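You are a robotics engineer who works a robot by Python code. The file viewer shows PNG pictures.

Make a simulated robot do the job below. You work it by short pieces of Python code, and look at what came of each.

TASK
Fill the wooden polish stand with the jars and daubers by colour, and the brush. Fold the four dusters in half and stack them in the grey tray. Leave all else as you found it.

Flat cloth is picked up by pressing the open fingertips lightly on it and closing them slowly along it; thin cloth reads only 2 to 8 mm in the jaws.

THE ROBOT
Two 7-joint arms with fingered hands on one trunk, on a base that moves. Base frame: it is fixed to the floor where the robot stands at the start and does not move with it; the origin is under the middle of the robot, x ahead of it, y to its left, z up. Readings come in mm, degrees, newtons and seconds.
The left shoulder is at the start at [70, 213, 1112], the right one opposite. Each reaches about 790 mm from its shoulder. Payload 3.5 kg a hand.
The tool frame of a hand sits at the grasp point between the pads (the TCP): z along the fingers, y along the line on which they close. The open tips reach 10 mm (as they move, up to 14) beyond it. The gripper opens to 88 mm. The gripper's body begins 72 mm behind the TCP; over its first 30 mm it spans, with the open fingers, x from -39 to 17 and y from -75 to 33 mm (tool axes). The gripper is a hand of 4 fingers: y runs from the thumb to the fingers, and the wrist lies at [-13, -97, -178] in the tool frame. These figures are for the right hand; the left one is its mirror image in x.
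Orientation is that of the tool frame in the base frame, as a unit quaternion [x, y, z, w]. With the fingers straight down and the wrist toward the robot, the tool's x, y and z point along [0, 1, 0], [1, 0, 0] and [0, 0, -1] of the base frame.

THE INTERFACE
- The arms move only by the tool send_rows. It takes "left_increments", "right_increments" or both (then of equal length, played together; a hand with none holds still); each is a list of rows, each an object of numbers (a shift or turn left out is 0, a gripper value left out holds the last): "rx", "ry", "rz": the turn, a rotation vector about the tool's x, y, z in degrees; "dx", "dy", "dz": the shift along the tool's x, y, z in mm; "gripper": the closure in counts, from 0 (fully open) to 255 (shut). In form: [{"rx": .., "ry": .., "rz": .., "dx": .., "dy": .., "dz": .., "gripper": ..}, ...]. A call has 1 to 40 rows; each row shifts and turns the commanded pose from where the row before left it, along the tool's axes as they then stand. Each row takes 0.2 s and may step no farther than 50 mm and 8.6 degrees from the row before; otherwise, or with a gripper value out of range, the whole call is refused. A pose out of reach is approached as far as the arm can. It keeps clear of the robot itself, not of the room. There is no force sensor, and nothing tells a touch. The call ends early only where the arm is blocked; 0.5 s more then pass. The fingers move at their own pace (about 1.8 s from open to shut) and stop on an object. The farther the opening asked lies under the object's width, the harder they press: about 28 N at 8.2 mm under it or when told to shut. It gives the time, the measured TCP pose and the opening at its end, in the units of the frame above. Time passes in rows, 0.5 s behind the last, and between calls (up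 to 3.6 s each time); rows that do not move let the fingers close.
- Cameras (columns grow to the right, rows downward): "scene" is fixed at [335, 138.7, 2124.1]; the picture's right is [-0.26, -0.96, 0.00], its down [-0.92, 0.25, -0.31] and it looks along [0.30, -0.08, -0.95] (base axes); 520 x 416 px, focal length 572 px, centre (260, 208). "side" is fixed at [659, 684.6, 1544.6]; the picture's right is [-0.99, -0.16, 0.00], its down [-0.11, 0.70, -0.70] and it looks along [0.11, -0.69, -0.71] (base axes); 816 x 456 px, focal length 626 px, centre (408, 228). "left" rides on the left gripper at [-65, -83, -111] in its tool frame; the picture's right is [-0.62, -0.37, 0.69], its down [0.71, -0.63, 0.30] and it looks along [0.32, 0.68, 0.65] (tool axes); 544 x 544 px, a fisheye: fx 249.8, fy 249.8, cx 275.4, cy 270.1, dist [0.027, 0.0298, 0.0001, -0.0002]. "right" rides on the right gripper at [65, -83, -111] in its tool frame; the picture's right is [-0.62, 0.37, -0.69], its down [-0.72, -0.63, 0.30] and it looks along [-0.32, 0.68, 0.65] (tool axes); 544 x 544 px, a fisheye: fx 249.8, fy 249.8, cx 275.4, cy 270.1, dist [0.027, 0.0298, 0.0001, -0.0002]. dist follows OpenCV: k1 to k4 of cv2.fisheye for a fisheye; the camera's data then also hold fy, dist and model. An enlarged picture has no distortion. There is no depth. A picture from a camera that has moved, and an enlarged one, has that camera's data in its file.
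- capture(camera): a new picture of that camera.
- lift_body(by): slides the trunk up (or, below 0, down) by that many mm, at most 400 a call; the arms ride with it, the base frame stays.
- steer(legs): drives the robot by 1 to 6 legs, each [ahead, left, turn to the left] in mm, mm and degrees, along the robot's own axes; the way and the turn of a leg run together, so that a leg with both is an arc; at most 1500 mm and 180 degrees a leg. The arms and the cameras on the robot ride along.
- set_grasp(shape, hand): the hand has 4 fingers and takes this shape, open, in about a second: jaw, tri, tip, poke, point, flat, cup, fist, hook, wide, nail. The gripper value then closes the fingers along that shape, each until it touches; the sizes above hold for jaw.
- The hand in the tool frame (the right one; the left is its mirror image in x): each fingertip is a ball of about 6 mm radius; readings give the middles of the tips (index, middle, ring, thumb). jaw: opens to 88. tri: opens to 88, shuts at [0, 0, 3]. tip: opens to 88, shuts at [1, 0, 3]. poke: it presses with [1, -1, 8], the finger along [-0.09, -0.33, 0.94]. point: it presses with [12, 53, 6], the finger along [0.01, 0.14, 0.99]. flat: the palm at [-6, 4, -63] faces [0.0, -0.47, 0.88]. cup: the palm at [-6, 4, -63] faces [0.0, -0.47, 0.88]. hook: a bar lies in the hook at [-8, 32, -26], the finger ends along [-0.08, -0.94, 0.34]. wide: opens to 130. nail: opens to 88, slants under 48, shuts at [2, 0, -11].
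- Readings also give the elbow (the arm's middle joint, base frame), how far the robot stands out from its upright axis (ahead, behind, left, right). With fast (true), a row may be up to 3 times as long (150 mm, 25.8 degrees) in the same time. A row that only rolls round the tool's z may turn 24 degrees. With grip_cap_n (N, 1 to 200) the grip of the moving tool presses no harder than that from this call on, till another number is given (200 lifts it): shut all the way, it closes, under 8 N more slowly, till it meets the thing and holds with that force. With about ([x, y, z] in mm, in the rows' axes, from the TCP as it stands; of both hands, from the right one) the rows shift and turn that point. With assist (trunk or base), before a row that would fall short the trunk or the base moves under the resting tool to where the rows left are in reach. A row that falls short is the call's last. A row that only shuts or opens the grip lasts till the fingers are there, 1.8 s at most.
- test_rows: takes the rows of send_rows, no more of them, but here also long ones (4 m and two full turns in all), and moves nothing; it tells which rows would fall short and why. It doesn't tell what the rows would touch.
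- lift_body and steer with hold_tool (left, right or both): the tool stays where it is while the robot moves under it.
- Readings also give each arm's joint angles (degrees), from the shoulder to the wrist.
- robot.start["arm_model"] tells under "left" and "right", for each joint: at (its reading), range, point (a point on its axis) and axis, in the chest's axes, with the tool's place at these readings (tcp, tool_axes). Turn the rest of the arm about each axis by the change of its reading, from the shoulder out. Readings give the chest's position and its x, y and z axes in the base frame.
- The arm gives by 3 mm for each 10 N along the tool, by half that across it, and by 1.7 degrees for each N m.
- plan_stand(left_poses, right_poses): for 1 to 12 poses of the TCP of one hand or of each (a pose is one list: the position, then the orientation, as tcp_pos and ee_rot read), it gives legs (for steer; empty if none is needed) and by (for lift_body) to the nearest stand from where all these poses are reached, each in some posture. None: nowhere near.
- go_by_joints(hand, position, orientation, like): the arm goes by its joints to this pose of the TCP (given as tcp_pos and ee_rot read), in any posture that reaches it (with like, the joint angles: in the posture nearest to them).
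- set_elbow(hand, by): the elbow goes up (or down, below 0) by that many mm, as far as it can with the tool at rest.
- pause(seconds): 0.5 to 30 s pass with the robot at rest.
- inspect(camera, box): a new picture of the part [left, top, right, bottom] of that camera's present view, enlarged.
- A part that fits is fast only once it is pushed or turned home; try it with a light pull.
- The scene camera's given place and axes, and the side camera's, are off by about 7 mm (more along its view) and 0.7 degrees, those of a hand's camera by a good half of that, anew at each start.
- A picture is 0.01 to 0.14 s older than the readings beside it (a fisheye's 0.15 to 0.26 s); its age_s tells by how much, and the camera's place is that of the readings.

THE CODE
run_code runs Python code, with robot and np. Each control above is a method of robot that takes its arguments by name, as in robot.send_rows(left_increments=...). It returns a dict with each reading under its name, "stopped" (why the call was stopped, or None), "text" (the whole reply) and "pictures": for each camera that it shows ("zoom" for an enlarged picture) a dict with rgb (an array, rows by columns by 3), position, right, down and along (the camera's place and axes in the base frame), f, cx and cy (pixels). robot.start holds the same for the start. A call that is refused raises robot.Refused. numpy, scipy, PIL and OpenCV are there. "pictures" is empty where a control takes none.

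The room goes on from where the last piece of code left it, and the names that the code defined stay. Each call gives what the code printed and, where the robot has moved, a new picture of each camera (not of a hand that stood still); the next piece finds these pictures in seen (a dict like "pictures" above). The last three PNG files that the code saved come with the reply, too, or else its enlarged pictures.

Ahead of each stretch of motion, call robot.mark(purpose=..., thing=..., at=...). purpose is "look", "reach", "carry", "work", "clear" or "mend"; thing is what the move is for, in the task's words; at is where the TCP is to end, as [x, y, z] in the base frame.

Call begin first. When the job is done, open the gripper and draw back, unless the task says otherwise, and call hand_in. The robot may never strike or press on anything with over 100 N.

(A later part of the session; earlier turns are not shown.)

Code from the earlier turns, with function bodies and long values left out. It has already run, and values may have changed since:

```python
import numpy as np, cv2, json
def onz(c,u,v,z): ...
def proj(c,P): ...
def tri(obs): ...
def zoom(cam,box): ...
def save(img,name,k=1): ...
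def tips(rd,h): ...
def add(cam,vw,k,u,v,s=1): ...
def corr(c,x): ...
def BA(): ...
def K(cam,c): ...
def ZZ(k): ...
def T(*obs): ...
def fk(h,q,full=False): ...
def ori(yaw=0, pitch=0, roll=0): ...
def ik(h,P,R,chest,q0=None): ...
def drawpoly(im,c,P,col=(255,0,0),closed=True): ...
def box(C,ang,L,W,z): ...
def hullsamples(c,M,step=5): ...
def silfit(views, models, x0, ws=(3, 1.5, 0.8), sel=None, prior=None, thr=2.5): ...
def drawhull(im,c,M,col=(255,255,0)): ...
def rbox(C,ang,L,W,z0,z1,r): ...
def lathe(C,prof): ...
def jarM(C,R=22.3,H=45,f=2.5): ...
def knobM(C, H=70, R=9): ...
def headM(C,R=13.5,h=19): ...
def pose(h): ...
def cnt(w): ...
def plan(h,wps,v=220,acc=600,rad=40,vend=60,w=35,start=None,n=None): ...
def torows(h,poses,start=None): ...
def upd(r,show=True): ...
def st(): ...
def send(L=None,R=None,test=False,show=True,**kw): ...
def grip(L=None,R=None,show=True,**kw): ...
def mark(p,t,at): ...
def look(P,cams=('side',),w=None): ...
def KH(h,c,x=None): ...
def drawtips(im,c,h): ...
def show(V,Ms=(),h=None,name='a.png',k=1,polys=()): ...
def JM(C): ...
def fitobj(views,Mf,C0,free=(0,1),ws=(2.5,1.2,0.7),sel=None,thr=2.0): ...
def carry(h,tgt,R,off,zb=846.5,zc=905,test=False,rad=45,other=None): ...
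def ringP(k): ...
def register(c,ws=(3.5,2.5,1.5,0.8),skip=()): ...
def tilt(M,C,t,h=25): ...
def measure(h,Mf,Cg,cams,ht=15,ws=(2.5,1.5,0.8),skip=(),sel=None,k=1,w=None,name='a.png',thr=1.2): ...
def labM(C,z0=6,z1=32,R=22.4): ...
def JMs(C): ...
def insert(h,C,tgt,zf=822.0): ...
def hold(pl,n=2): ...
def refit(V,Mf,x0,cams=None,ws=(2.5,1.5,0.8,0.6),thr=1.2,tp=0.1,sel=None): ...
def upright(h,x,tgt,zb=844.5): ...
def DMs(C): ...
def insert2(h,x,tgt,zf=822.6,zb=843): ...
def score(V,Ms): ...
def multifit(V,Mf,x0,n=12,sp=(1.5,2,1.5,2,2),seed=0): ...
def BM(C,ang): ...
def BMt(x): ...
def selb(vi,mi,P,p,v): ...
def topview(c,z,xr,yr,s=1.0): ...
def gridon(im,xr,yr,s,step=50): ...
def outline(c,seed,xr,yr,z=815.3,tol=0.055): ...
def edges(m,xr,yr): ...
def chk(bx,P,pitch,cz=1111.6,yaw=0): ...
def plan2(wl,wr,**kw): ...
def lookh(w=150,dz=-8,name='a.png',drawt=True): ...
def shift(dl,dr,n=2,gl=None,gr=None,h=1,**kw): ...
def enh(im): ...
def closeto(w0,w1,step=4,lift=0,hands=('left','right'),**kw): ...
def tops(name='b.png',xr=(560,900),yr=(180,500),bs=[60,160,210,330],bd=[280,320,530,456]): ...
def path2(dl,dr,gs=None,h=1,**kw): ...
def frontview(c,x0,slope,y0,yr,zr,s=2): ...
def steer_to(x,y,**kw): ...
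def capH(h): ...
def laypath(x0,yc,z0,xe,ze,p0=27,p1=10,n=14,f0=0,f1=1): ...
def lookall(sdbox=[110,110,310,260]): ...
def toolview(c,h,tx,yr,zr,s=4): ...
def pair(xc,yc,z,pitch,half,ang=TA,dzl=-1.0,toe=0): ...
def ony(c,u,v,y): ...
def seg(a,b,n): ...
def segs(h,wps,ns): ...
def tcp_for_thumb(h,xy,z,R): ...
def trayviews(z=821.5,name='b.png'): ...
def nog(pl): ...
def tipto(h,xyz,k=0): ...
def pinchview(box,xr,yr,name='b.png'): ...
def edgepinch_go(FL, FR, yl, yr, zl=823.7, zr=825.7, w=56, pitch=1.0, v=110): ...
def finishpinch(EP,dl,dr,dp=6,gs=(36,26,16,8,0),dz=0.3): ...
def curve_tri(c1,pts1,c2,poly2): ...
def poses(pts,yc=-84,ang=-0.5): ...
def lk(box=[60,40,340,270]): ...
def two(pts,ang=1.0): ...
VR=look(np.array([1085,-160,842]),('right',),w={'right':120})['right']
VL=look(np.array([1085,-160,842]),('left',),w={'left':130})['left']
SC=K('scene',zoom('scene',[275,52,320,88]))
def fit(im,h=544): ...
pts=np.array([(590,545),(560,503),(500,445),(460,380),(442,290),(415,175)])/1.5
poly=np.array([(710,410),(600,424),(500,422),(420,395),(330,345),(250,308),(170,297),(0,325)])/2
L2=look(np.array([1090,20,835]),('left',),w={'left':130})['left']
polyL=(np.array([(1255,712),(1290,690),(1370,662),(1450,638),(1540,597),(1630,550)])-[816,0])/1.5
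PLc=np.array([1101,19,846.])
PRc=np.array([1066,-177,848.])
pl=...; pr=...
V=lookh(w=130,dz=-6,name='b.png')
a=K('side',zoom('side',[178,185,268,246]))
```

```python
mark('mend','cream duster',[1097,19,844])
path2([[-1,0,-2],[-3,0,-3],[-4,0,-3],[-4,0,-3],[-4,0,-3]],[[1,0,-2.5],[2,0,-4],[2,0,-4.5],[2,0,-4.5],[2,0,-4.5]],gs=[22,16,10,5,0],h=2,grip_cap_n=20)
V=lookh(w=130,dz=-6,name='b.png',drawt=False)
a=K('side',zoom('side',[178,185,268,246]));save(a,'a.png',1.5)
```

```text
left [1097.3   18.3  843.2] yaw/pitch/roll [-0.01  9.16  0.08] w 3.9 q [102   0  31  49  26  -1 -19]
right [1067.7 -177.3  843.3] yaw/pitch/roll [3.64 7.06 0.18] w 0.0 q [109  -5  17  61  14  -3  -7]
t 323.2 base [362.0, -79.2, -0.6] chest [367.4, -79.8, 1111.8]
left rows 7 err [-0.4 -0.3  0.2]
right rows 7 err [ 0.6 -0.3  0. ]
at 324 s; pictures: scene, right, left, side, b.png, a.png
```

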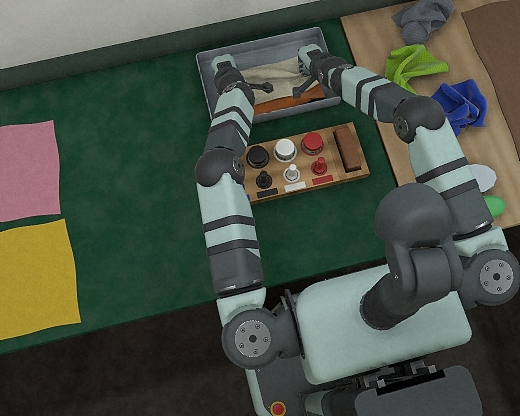

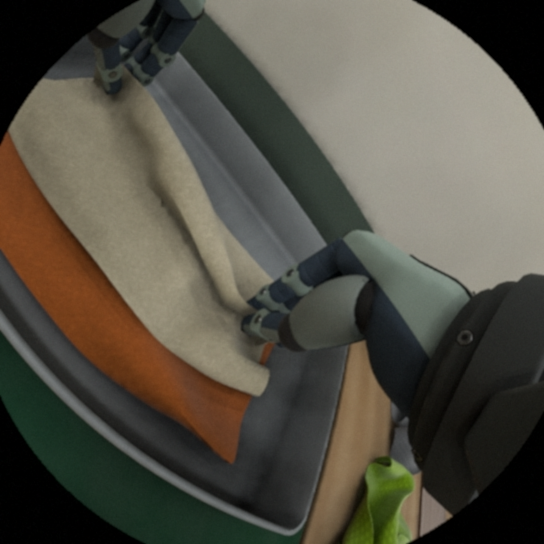

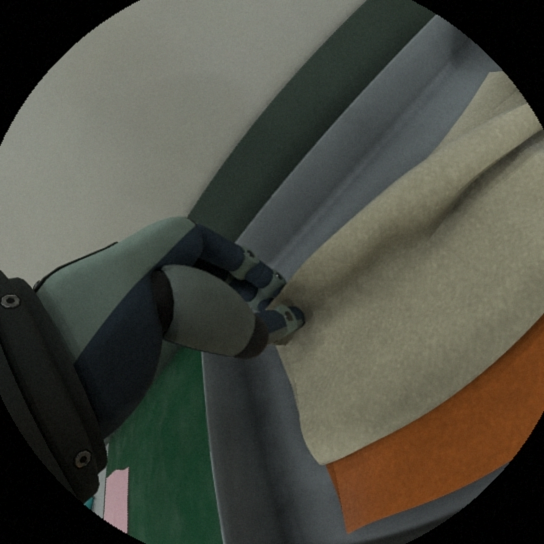

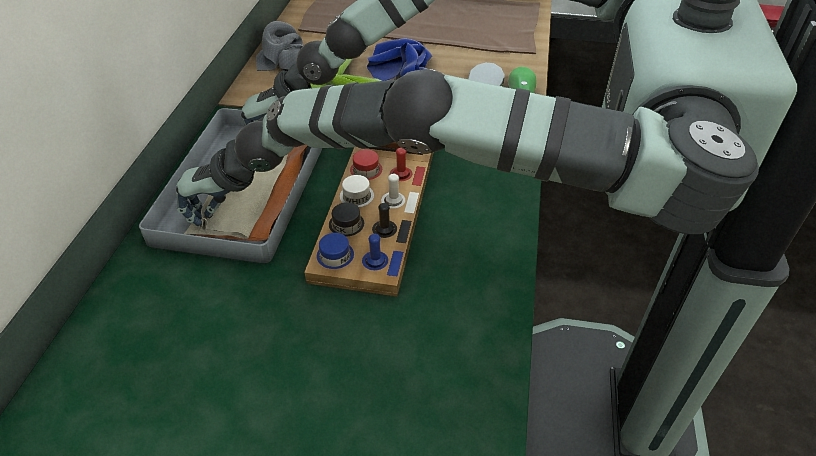

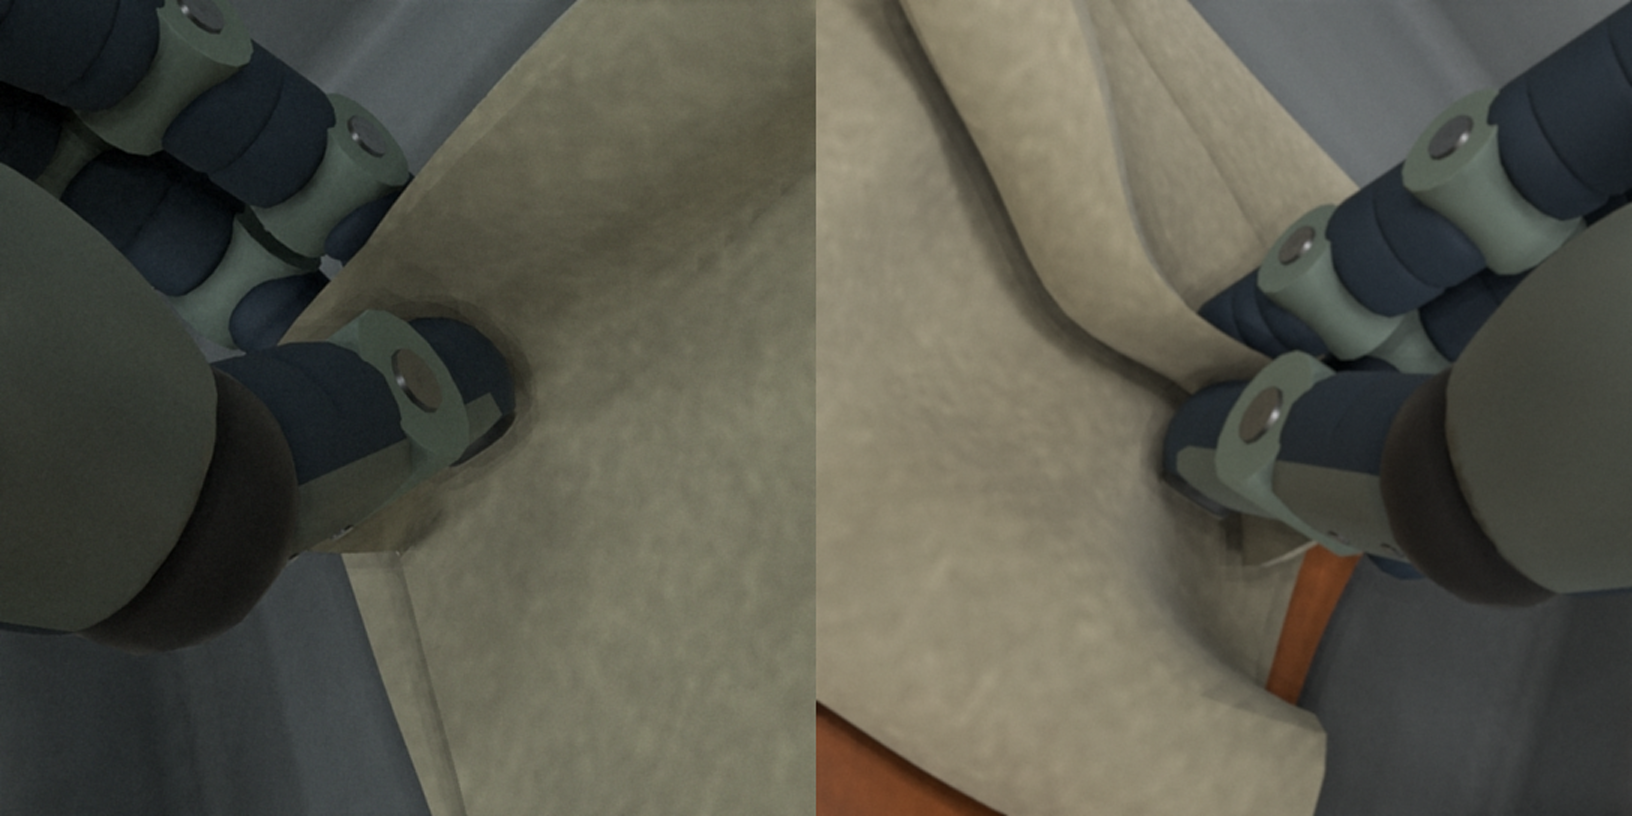

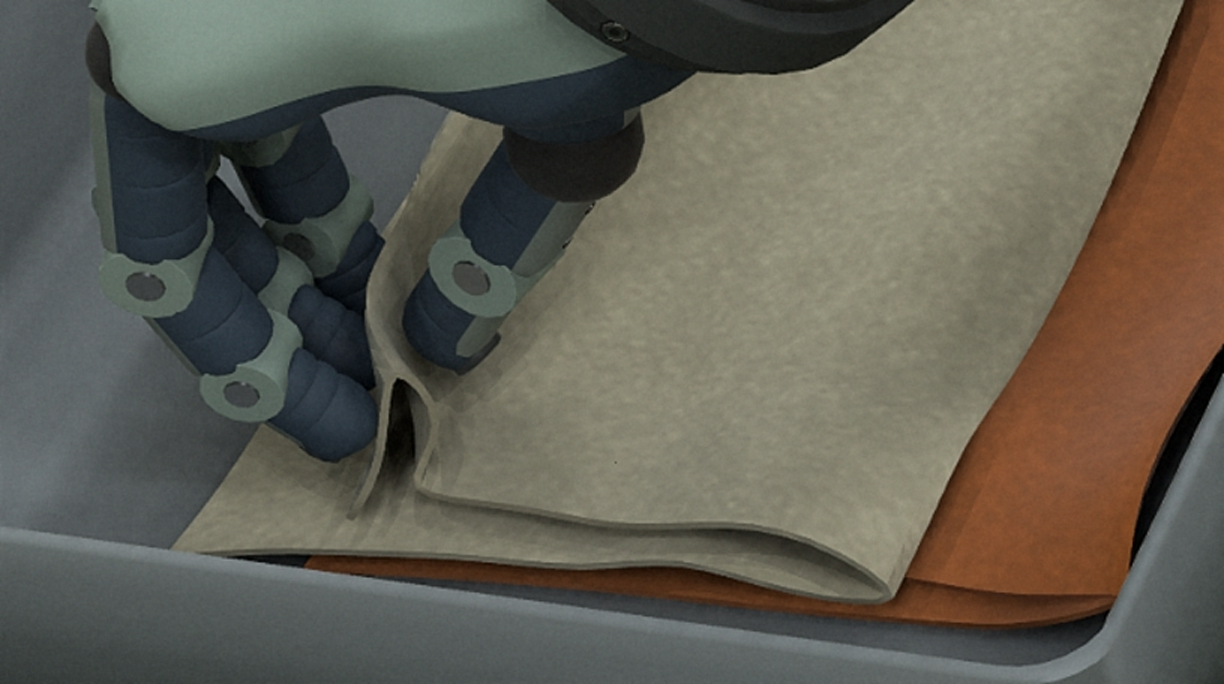

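```python
mark('mend','cream duster',[1078,18,873])
path2([[-1,0,4],[-6,0,12],[-13,0,22],[-19,0,30]],[[0,0,4],[-3,0,12],[-7,0,22],[-11,0,30]],h=1,grip_cap_n=20)
V=lookh(w=170,dz=-16,name='b.png',drawt=False)
a=K('side',zoom('side',[130,100,340,270]));save(a,'a.png',1.5)
```

```text
left [1078.4   18.6  873.1] yaw/pitch/roll [-0.01  9.16  0.08] w 3.4 q [109   4  35  61  30   3 -19]
right [1056.7 -177.   873.2] yaw/pitch/roll [3.64 6.9  0.19] w 0.0 q [115  -4  18  68  15  -2  -6]
t 325.7 base [362.0, -79.2, -0.6] chest [367.7, -79.7, 1112.0]
left rows 5 err [ 0.1  0.3 -0.1]
right rows 5 err [ 0.   0.3 -0.1]
at 326 s; pictures: scene, right, left, side, b.png, a.png
```

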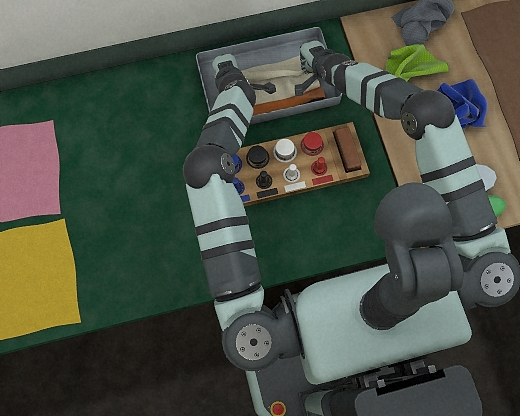

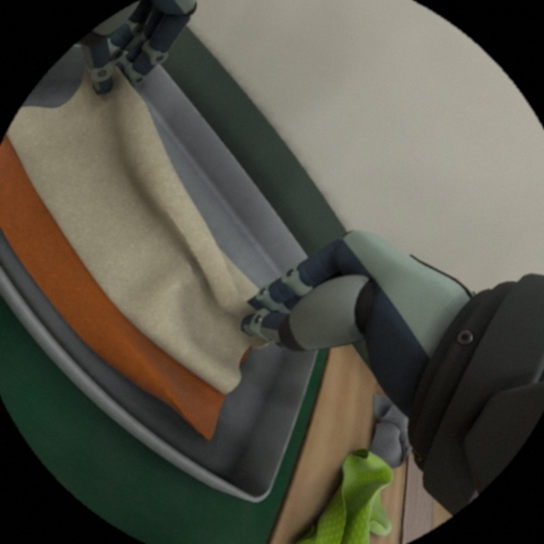

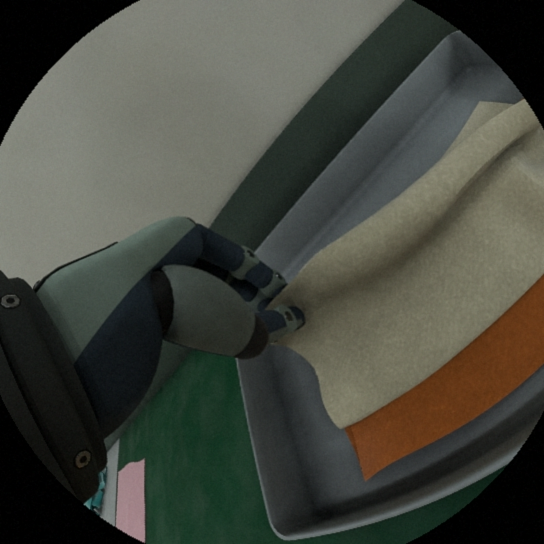

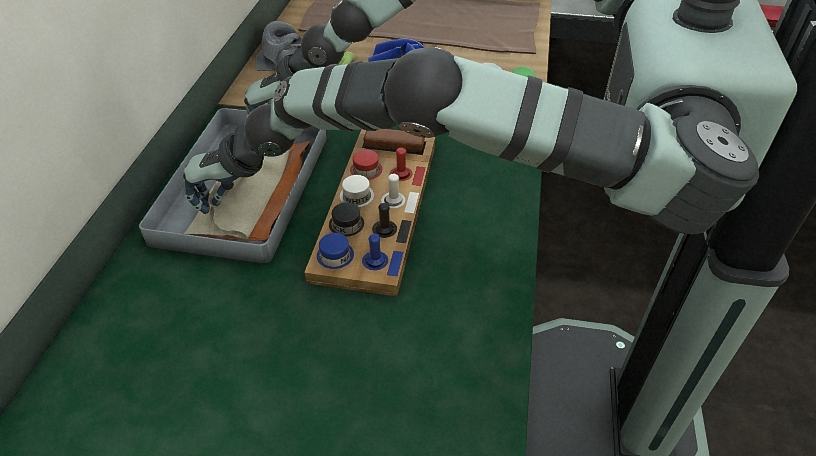

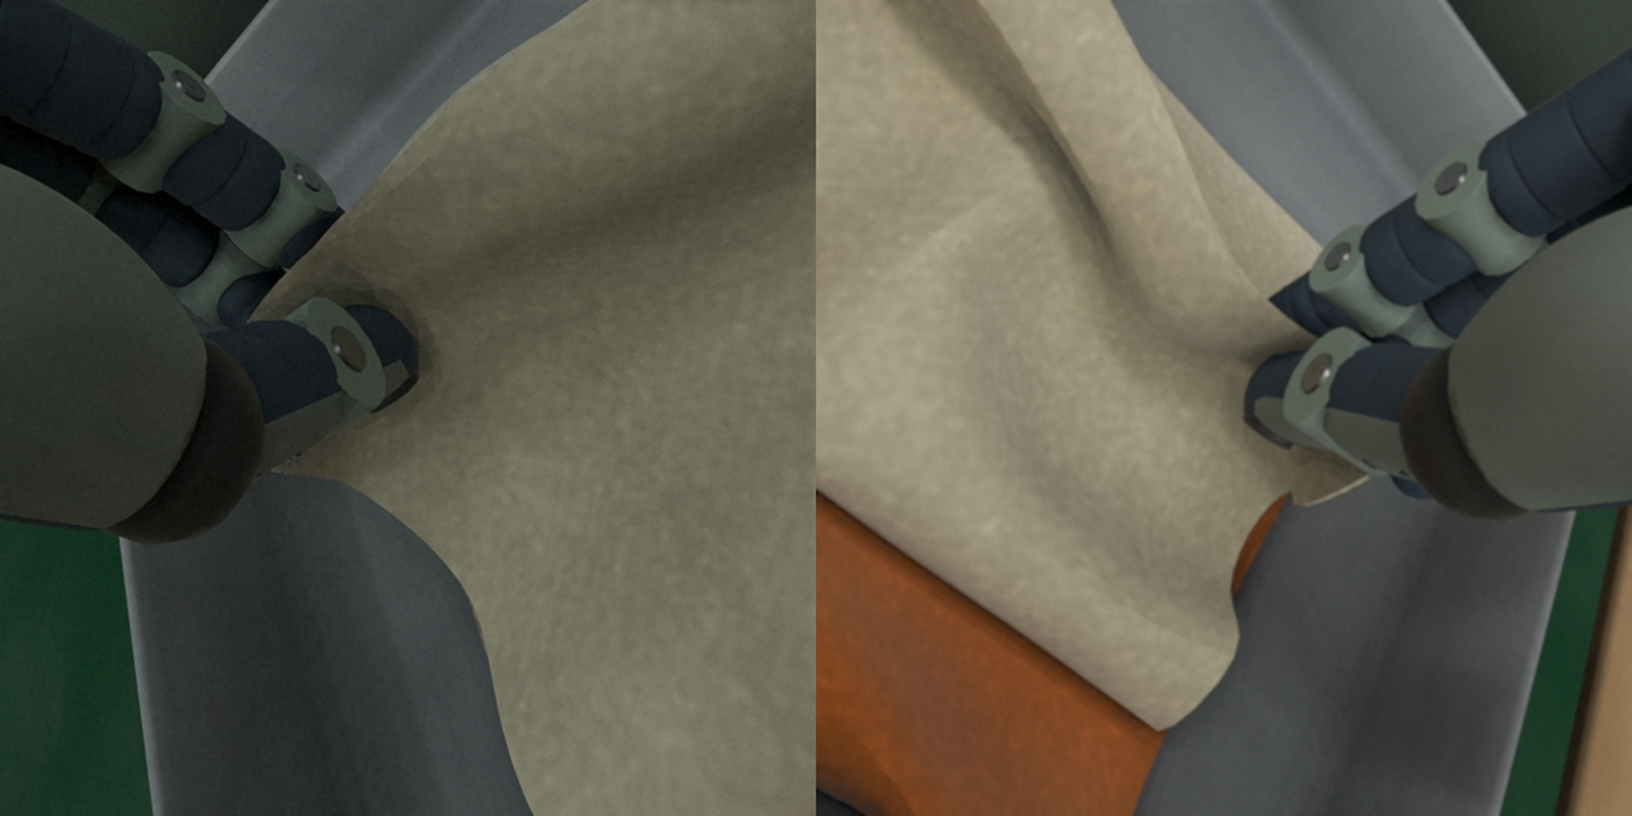

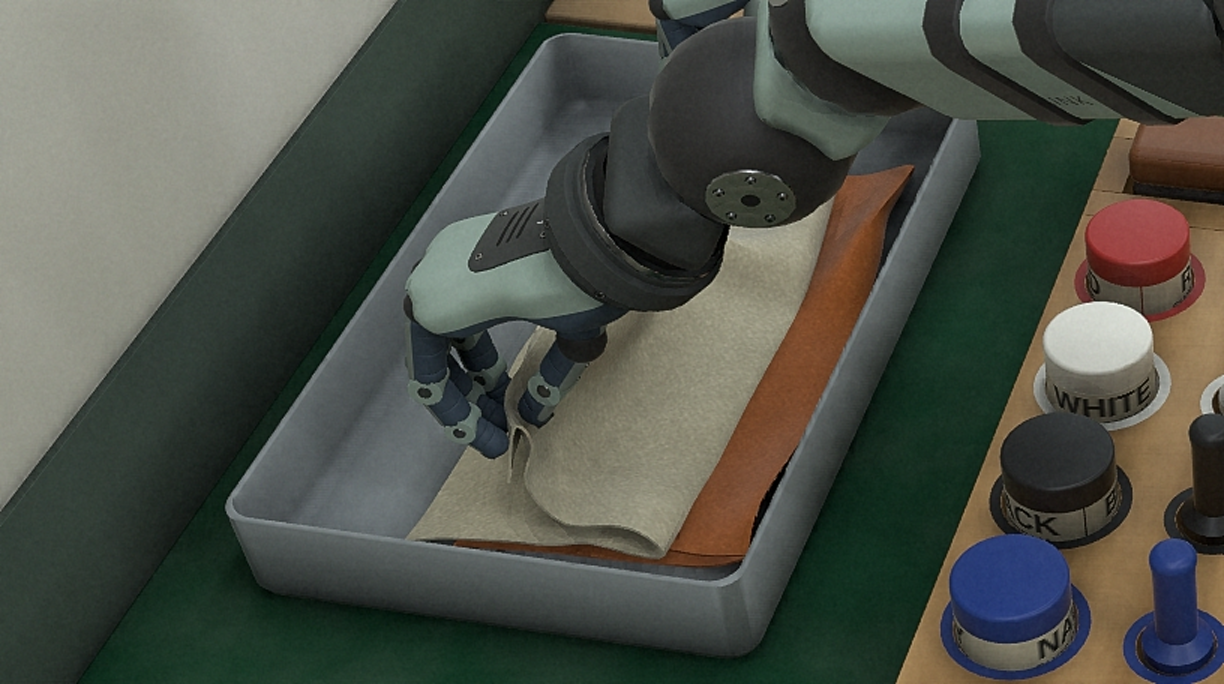

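```python
HALF=97
L,R=two([(1045,1035,-79,915,918,12),(1040,1035,-79,960,966,15),(1082,1080,-79,1020,1030,19),(1085,1085,-79,1090,1102,20)],ang=0.5)
pl,pr=plan2(L,R,v=120,acc=300,rad=25)
send(pl,pr,test=True)
mark('mend','cream duster',L[-1][0])
send(hold(pl,1),hold(pr,1),grip_cap_n=20)
sd,sc,cl,cr=lk([40,0,400,290])
```

```text
every row is in reach
left fingertips at the last pose, as now bent (base frame): [[1094.0, 15.0, 1090.0], [1093.0, 28.0, 1090.0], [1087.0, 42.0, 1091.0], [1081.0, 18.0, 1088.0]]
right fingertips at the last pose, as now bent (base frame): [[1088.0, -169.0, 1099.0], [1087.0, -183.0, 1099.0], [1084.0, -198.0, 1102.0], [1079.0, -174.0, 1097.0]]
left [1085.7   18.4 1090.9] yaw/pitch/roll [ 0.48 19.87 -0.41] w 1.8 q [131   5  38  65  36  -4 -19]
right [1084.6 -175.6 1102.1] yaw/pitch/roll [ 0.78 19.95 -0.22] w 0.0 q [136  -4  22  65  22 -12  -6]
t 328.7 base [362.0, -79.2, -0.6] chest [366.9, -79.9, 1111.8]
left rows 14 err [0.7 0.4 0.9]
right rows 14 err [-0.4  0.4  0.1]
at 330 s; pictures: scene, right, left, side, a.png, b.png, c.png
```

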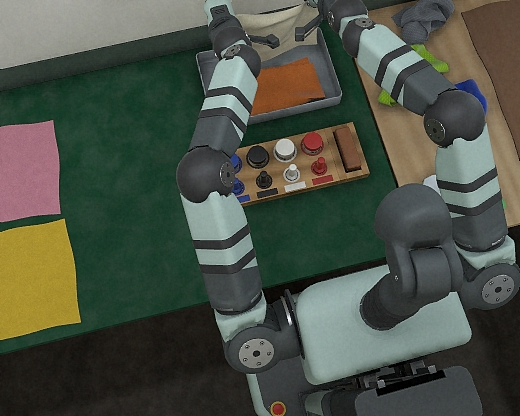

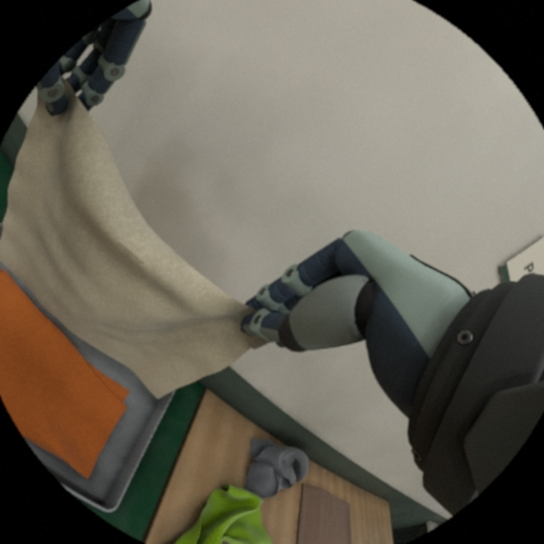

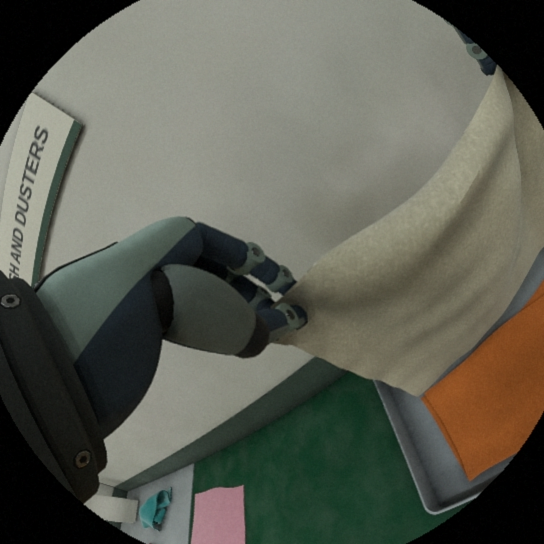

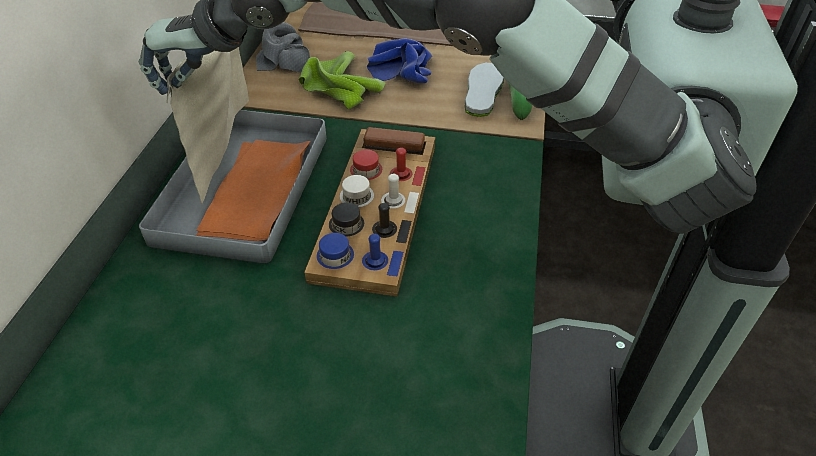

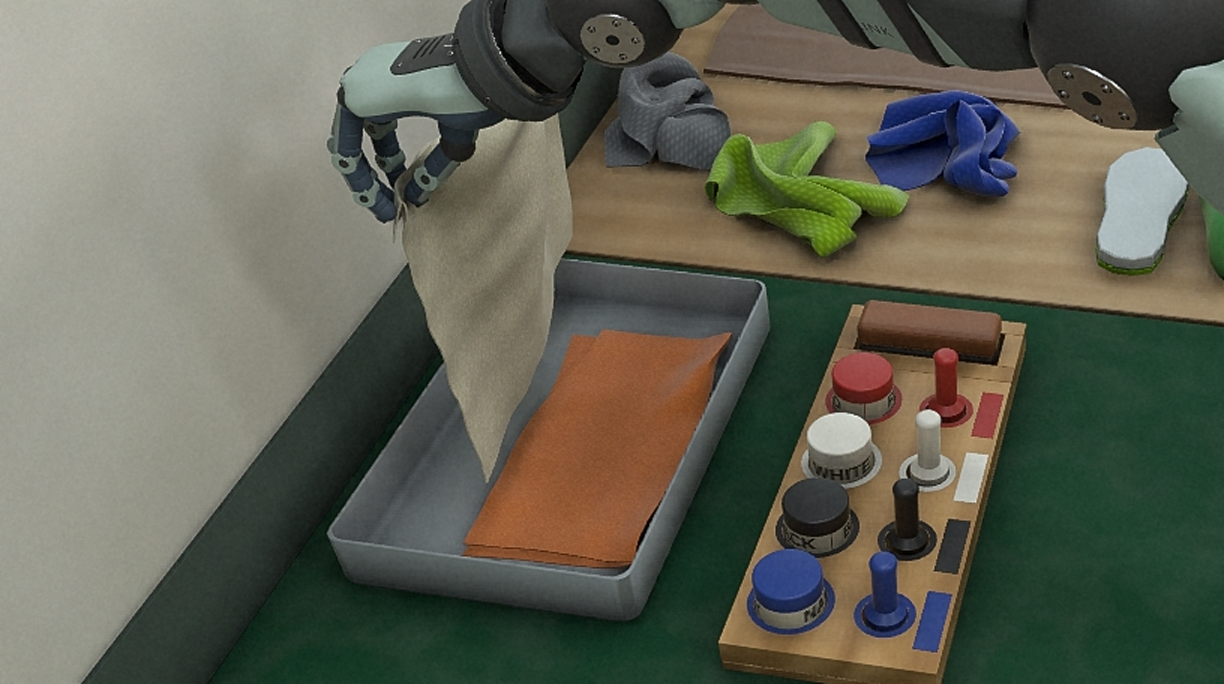

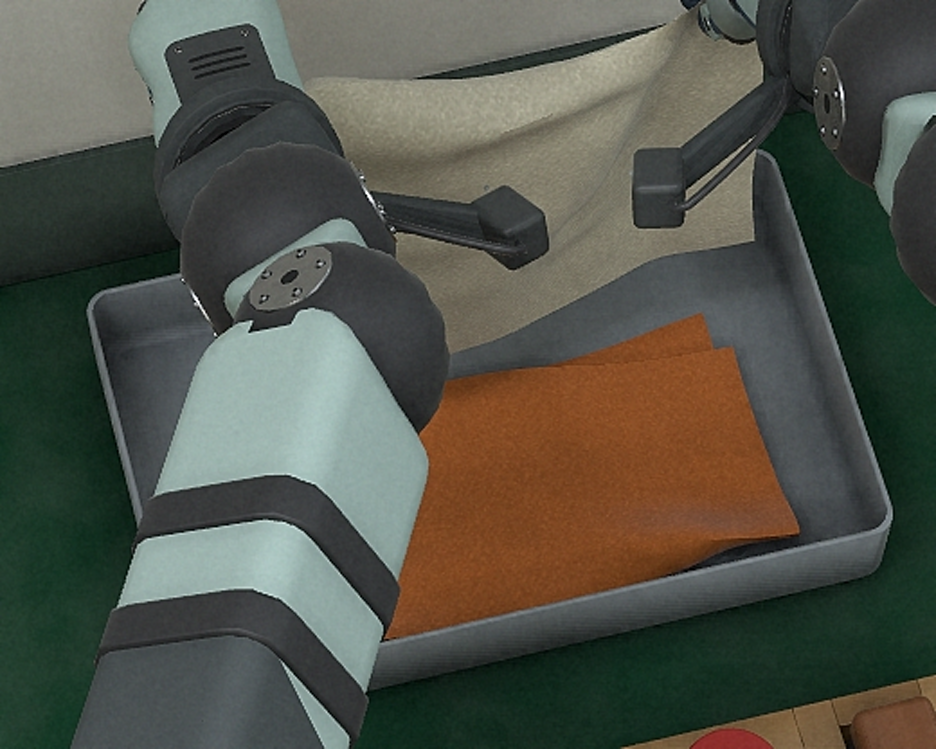

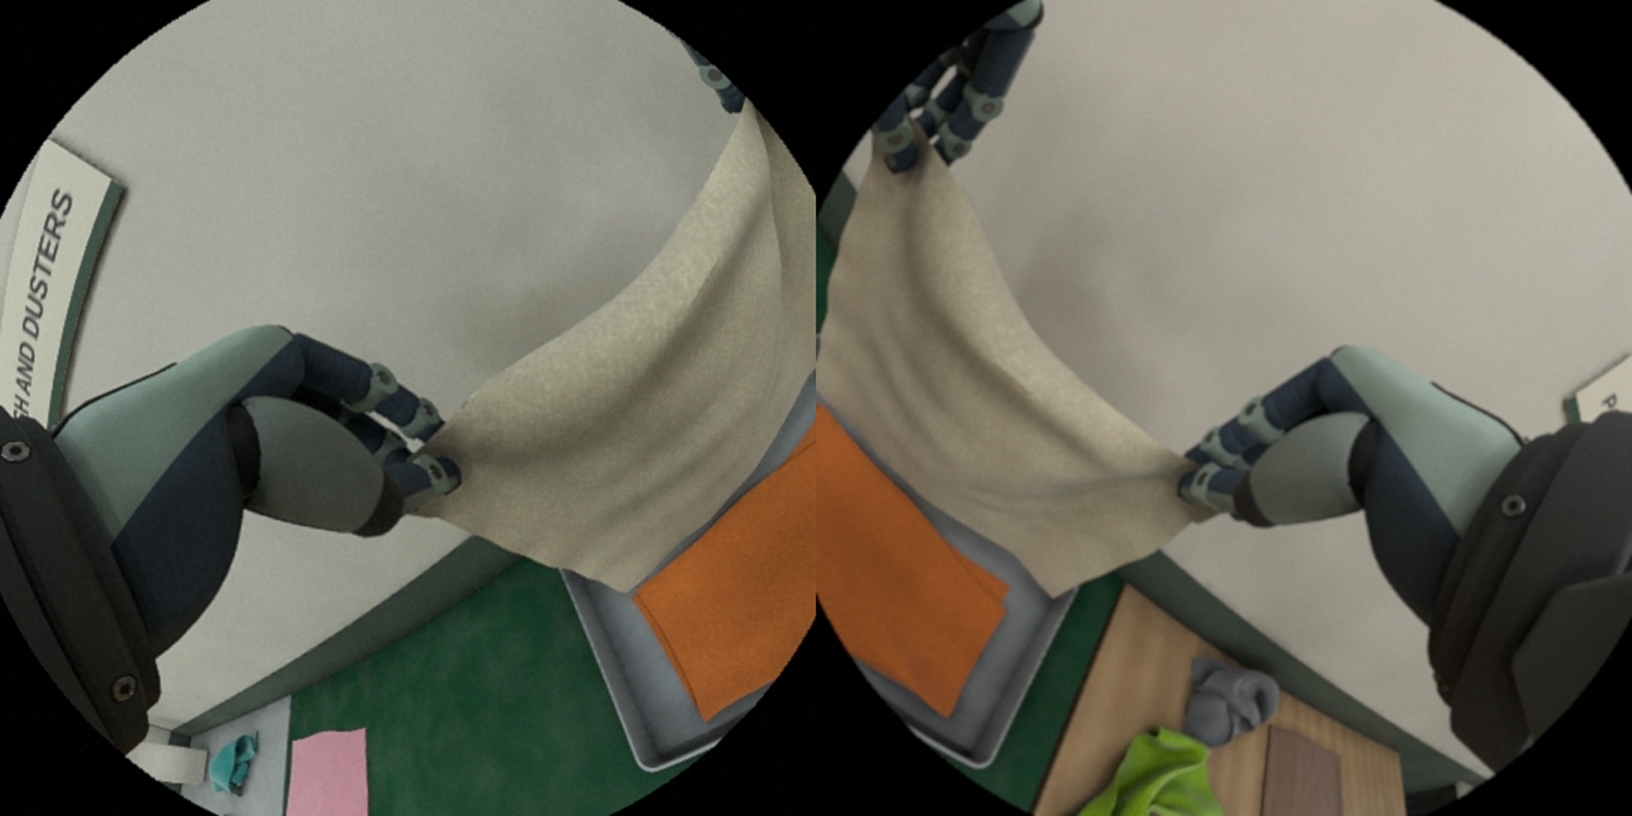

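```python
mark('mend','cream duster',[992,397,868])
steer_to(242,300)
yc=(pose('left')[0][1]+pose('right')[0][1])/2;print(yc)
L,R=two([(850,850,yc,1080,1070,12),(785,785,yc,1055,1042,10),(815,813,yc,1020,1005,10),(920,912,yc,928,921,18),(992,968,yc,868,878,26)],ang=0)
pl,pr=plan2(L,R,v=150,acc=350,rad=25)
send(pl,pr,test=True)
send(hold(pl,1),hold(pr,1),grip_cap_n=20)
a=K('side',zoom('side',[60,250,460,456]));save(a,'a.png',1.5)
cl,cr=capH('left'),capH('right');save(np.hstack([cl['rgb'],cr['rgb']]),'c.png',1.5)
```

```text
left [ 966.8  395.5 1090.9] yaw/pitch/roll [ 0.64 19.79 -0.36] w 1.8 q [131   5  38  66  36  -4 -19]
right [ 965.9  201.4 1103.1] yaw/pitch/roll [ 0.95 19.95 -0.25] w 0.0 q [136  -4  22  65  22 -12  -6]
t 332.8 base [244.7, 293.3, -0.6] chest [248.3, 296.7, 1111.6]
298.45
every row is in reach
left fingertips at the last pose, as now bent (base frame): [[1000.0, 386.0, 868.0], [1000.0, 405.0, 868.0], [993.0, 418.0, 868.0], [989.0, 393.0, 864.0]]
right fingertips at the last pose, as now bent (base frame): [[972.0, 207.0, 875.0], [971.0, 193.0, 874.0], [967.0, 178.0, 877.0], [963.0, 202.0, 872.0]]
left [992.1 394.2 867.6] yaw/pitch/roll [ 0.04 25.99 -0.18] w 1.6 q [105   2  30  62  20  23 -16]
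right [968.9 200.5 877.8] yaw/pitch/roll [-0.02 26.23  0.09] w 0.0 q [112  -7  16  70  17  23   1]
t 337.1 base [244.7, 293.4, -0.6] chest [249.2, 295.9, 1111.5]
left rows 20 err [ 0.1  -1.25 -0.4 ]
right rows 20 err [ 0.9  -0.95 -0.2 ]
at 337 s; pictures: scene, right, left, side, a.png, c.png
```

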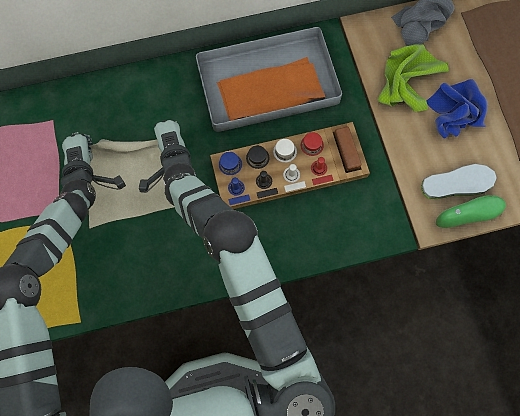

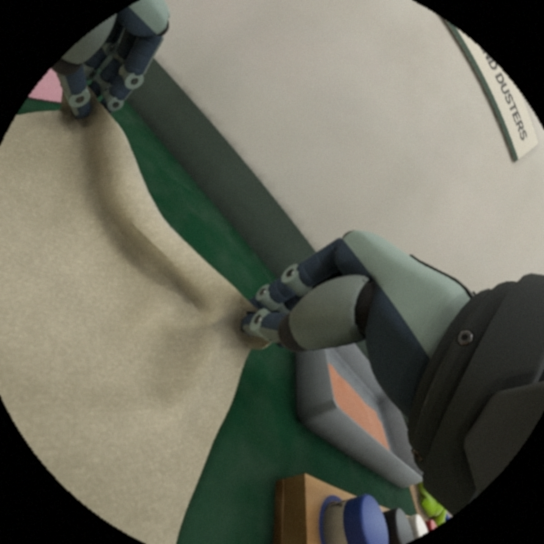

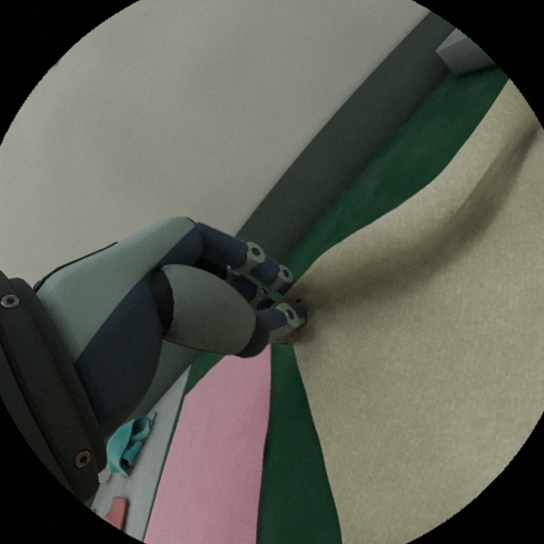

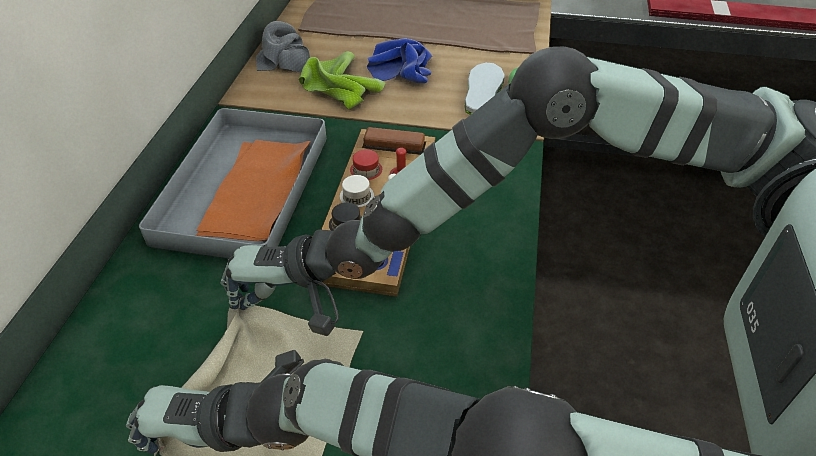

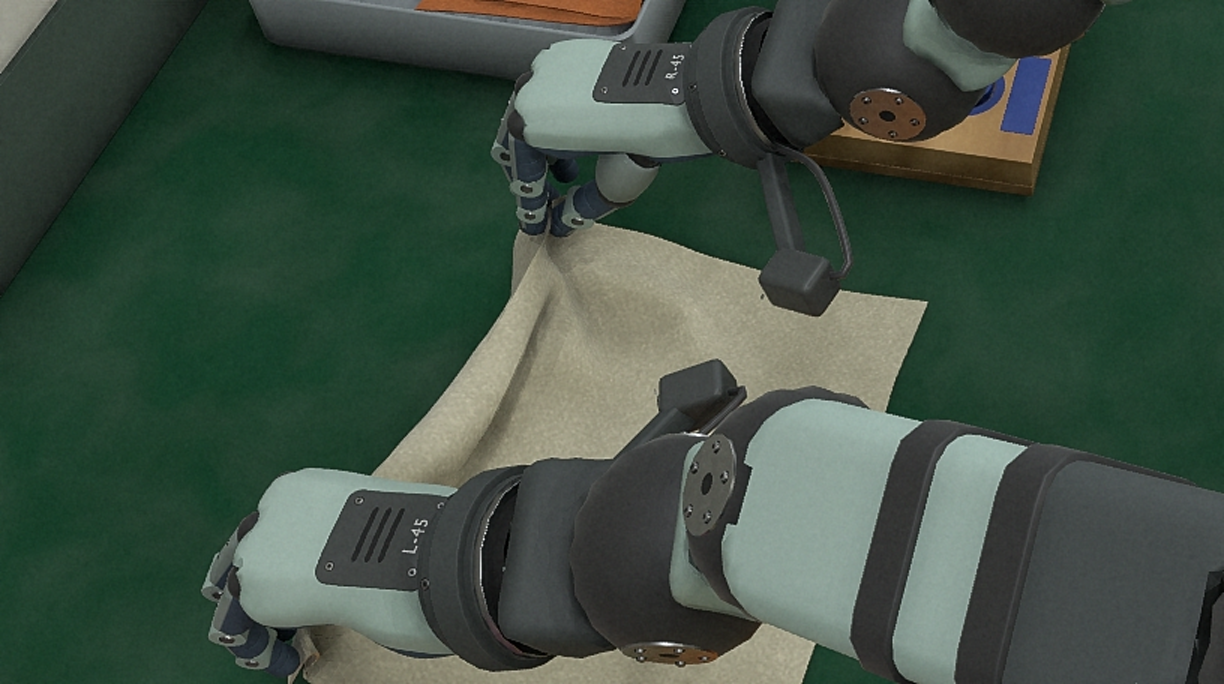

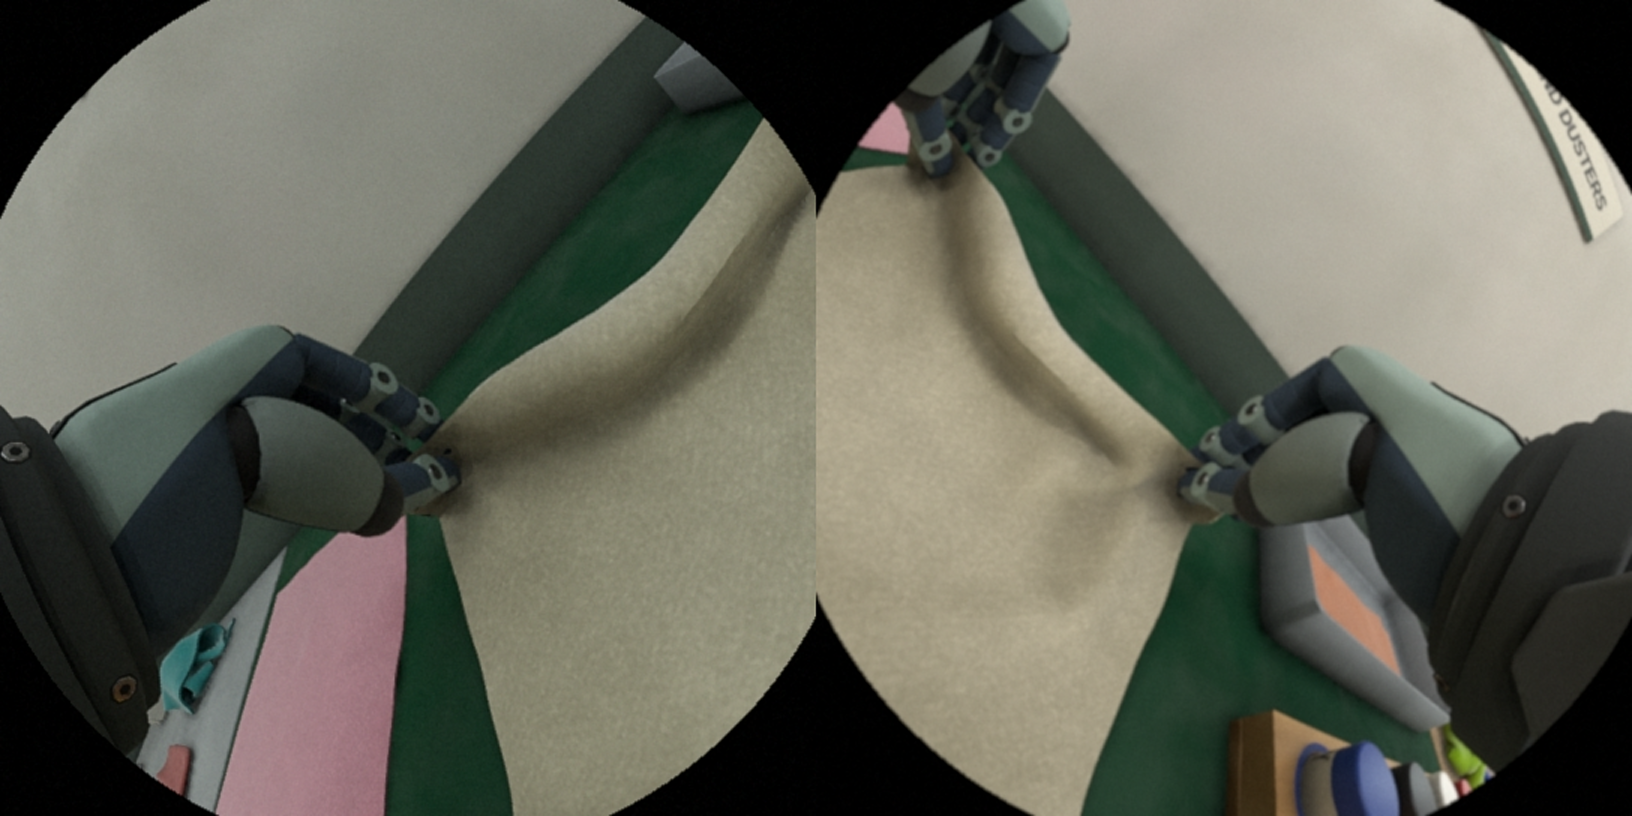

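```python
mark('mend','cream duster',[925,385,872])
out={}
for h,y in(('left',385),('right',210)):
    P,R=pose(h)
    out[h[0].upper()]=hold(segs(h,[(P+[4,0,1],None,20),(P+[6,0,8],None,34),(np.array([P[0]-6,(P[1]*2+y)/3,892]),ori(0,20),34),(np.array([945,y,888]),ori(0,8),34),(np.array([925,y,872]),ori(0,1),34)],[2,1,2,2,2]),1)
send(**out)
xr=(750,1090);yr=(140,460)
sc,cl,cr=pinchview([60,110,230,246],xr,yr)
a=K('side',zoom('side',[60,250,460,456]));save(a,'a.png',1.5)
```

```text
left [925.6 385.  872.1] yaw/pitch/roll [-0.08  0.97  0.32] w 34.6 q [112   2  34  65  33  -5 -15]
right [924.6 210.8 871.9] yaw/pitch/roll [-0.    0.81  0.16] w 32.5 q [115  -7  19  64  20 -11  -2]
t 339.3 base [244.7, 293.4, -0.6] chest [249.2, 295.7, 1111.5]
left rows 10 err [0.6 0.  0.1]
right rows 10 err [-0.4  0.8 -0.1]
at 339 s; pictures: scene, right, left, side, b.png, a.png
```

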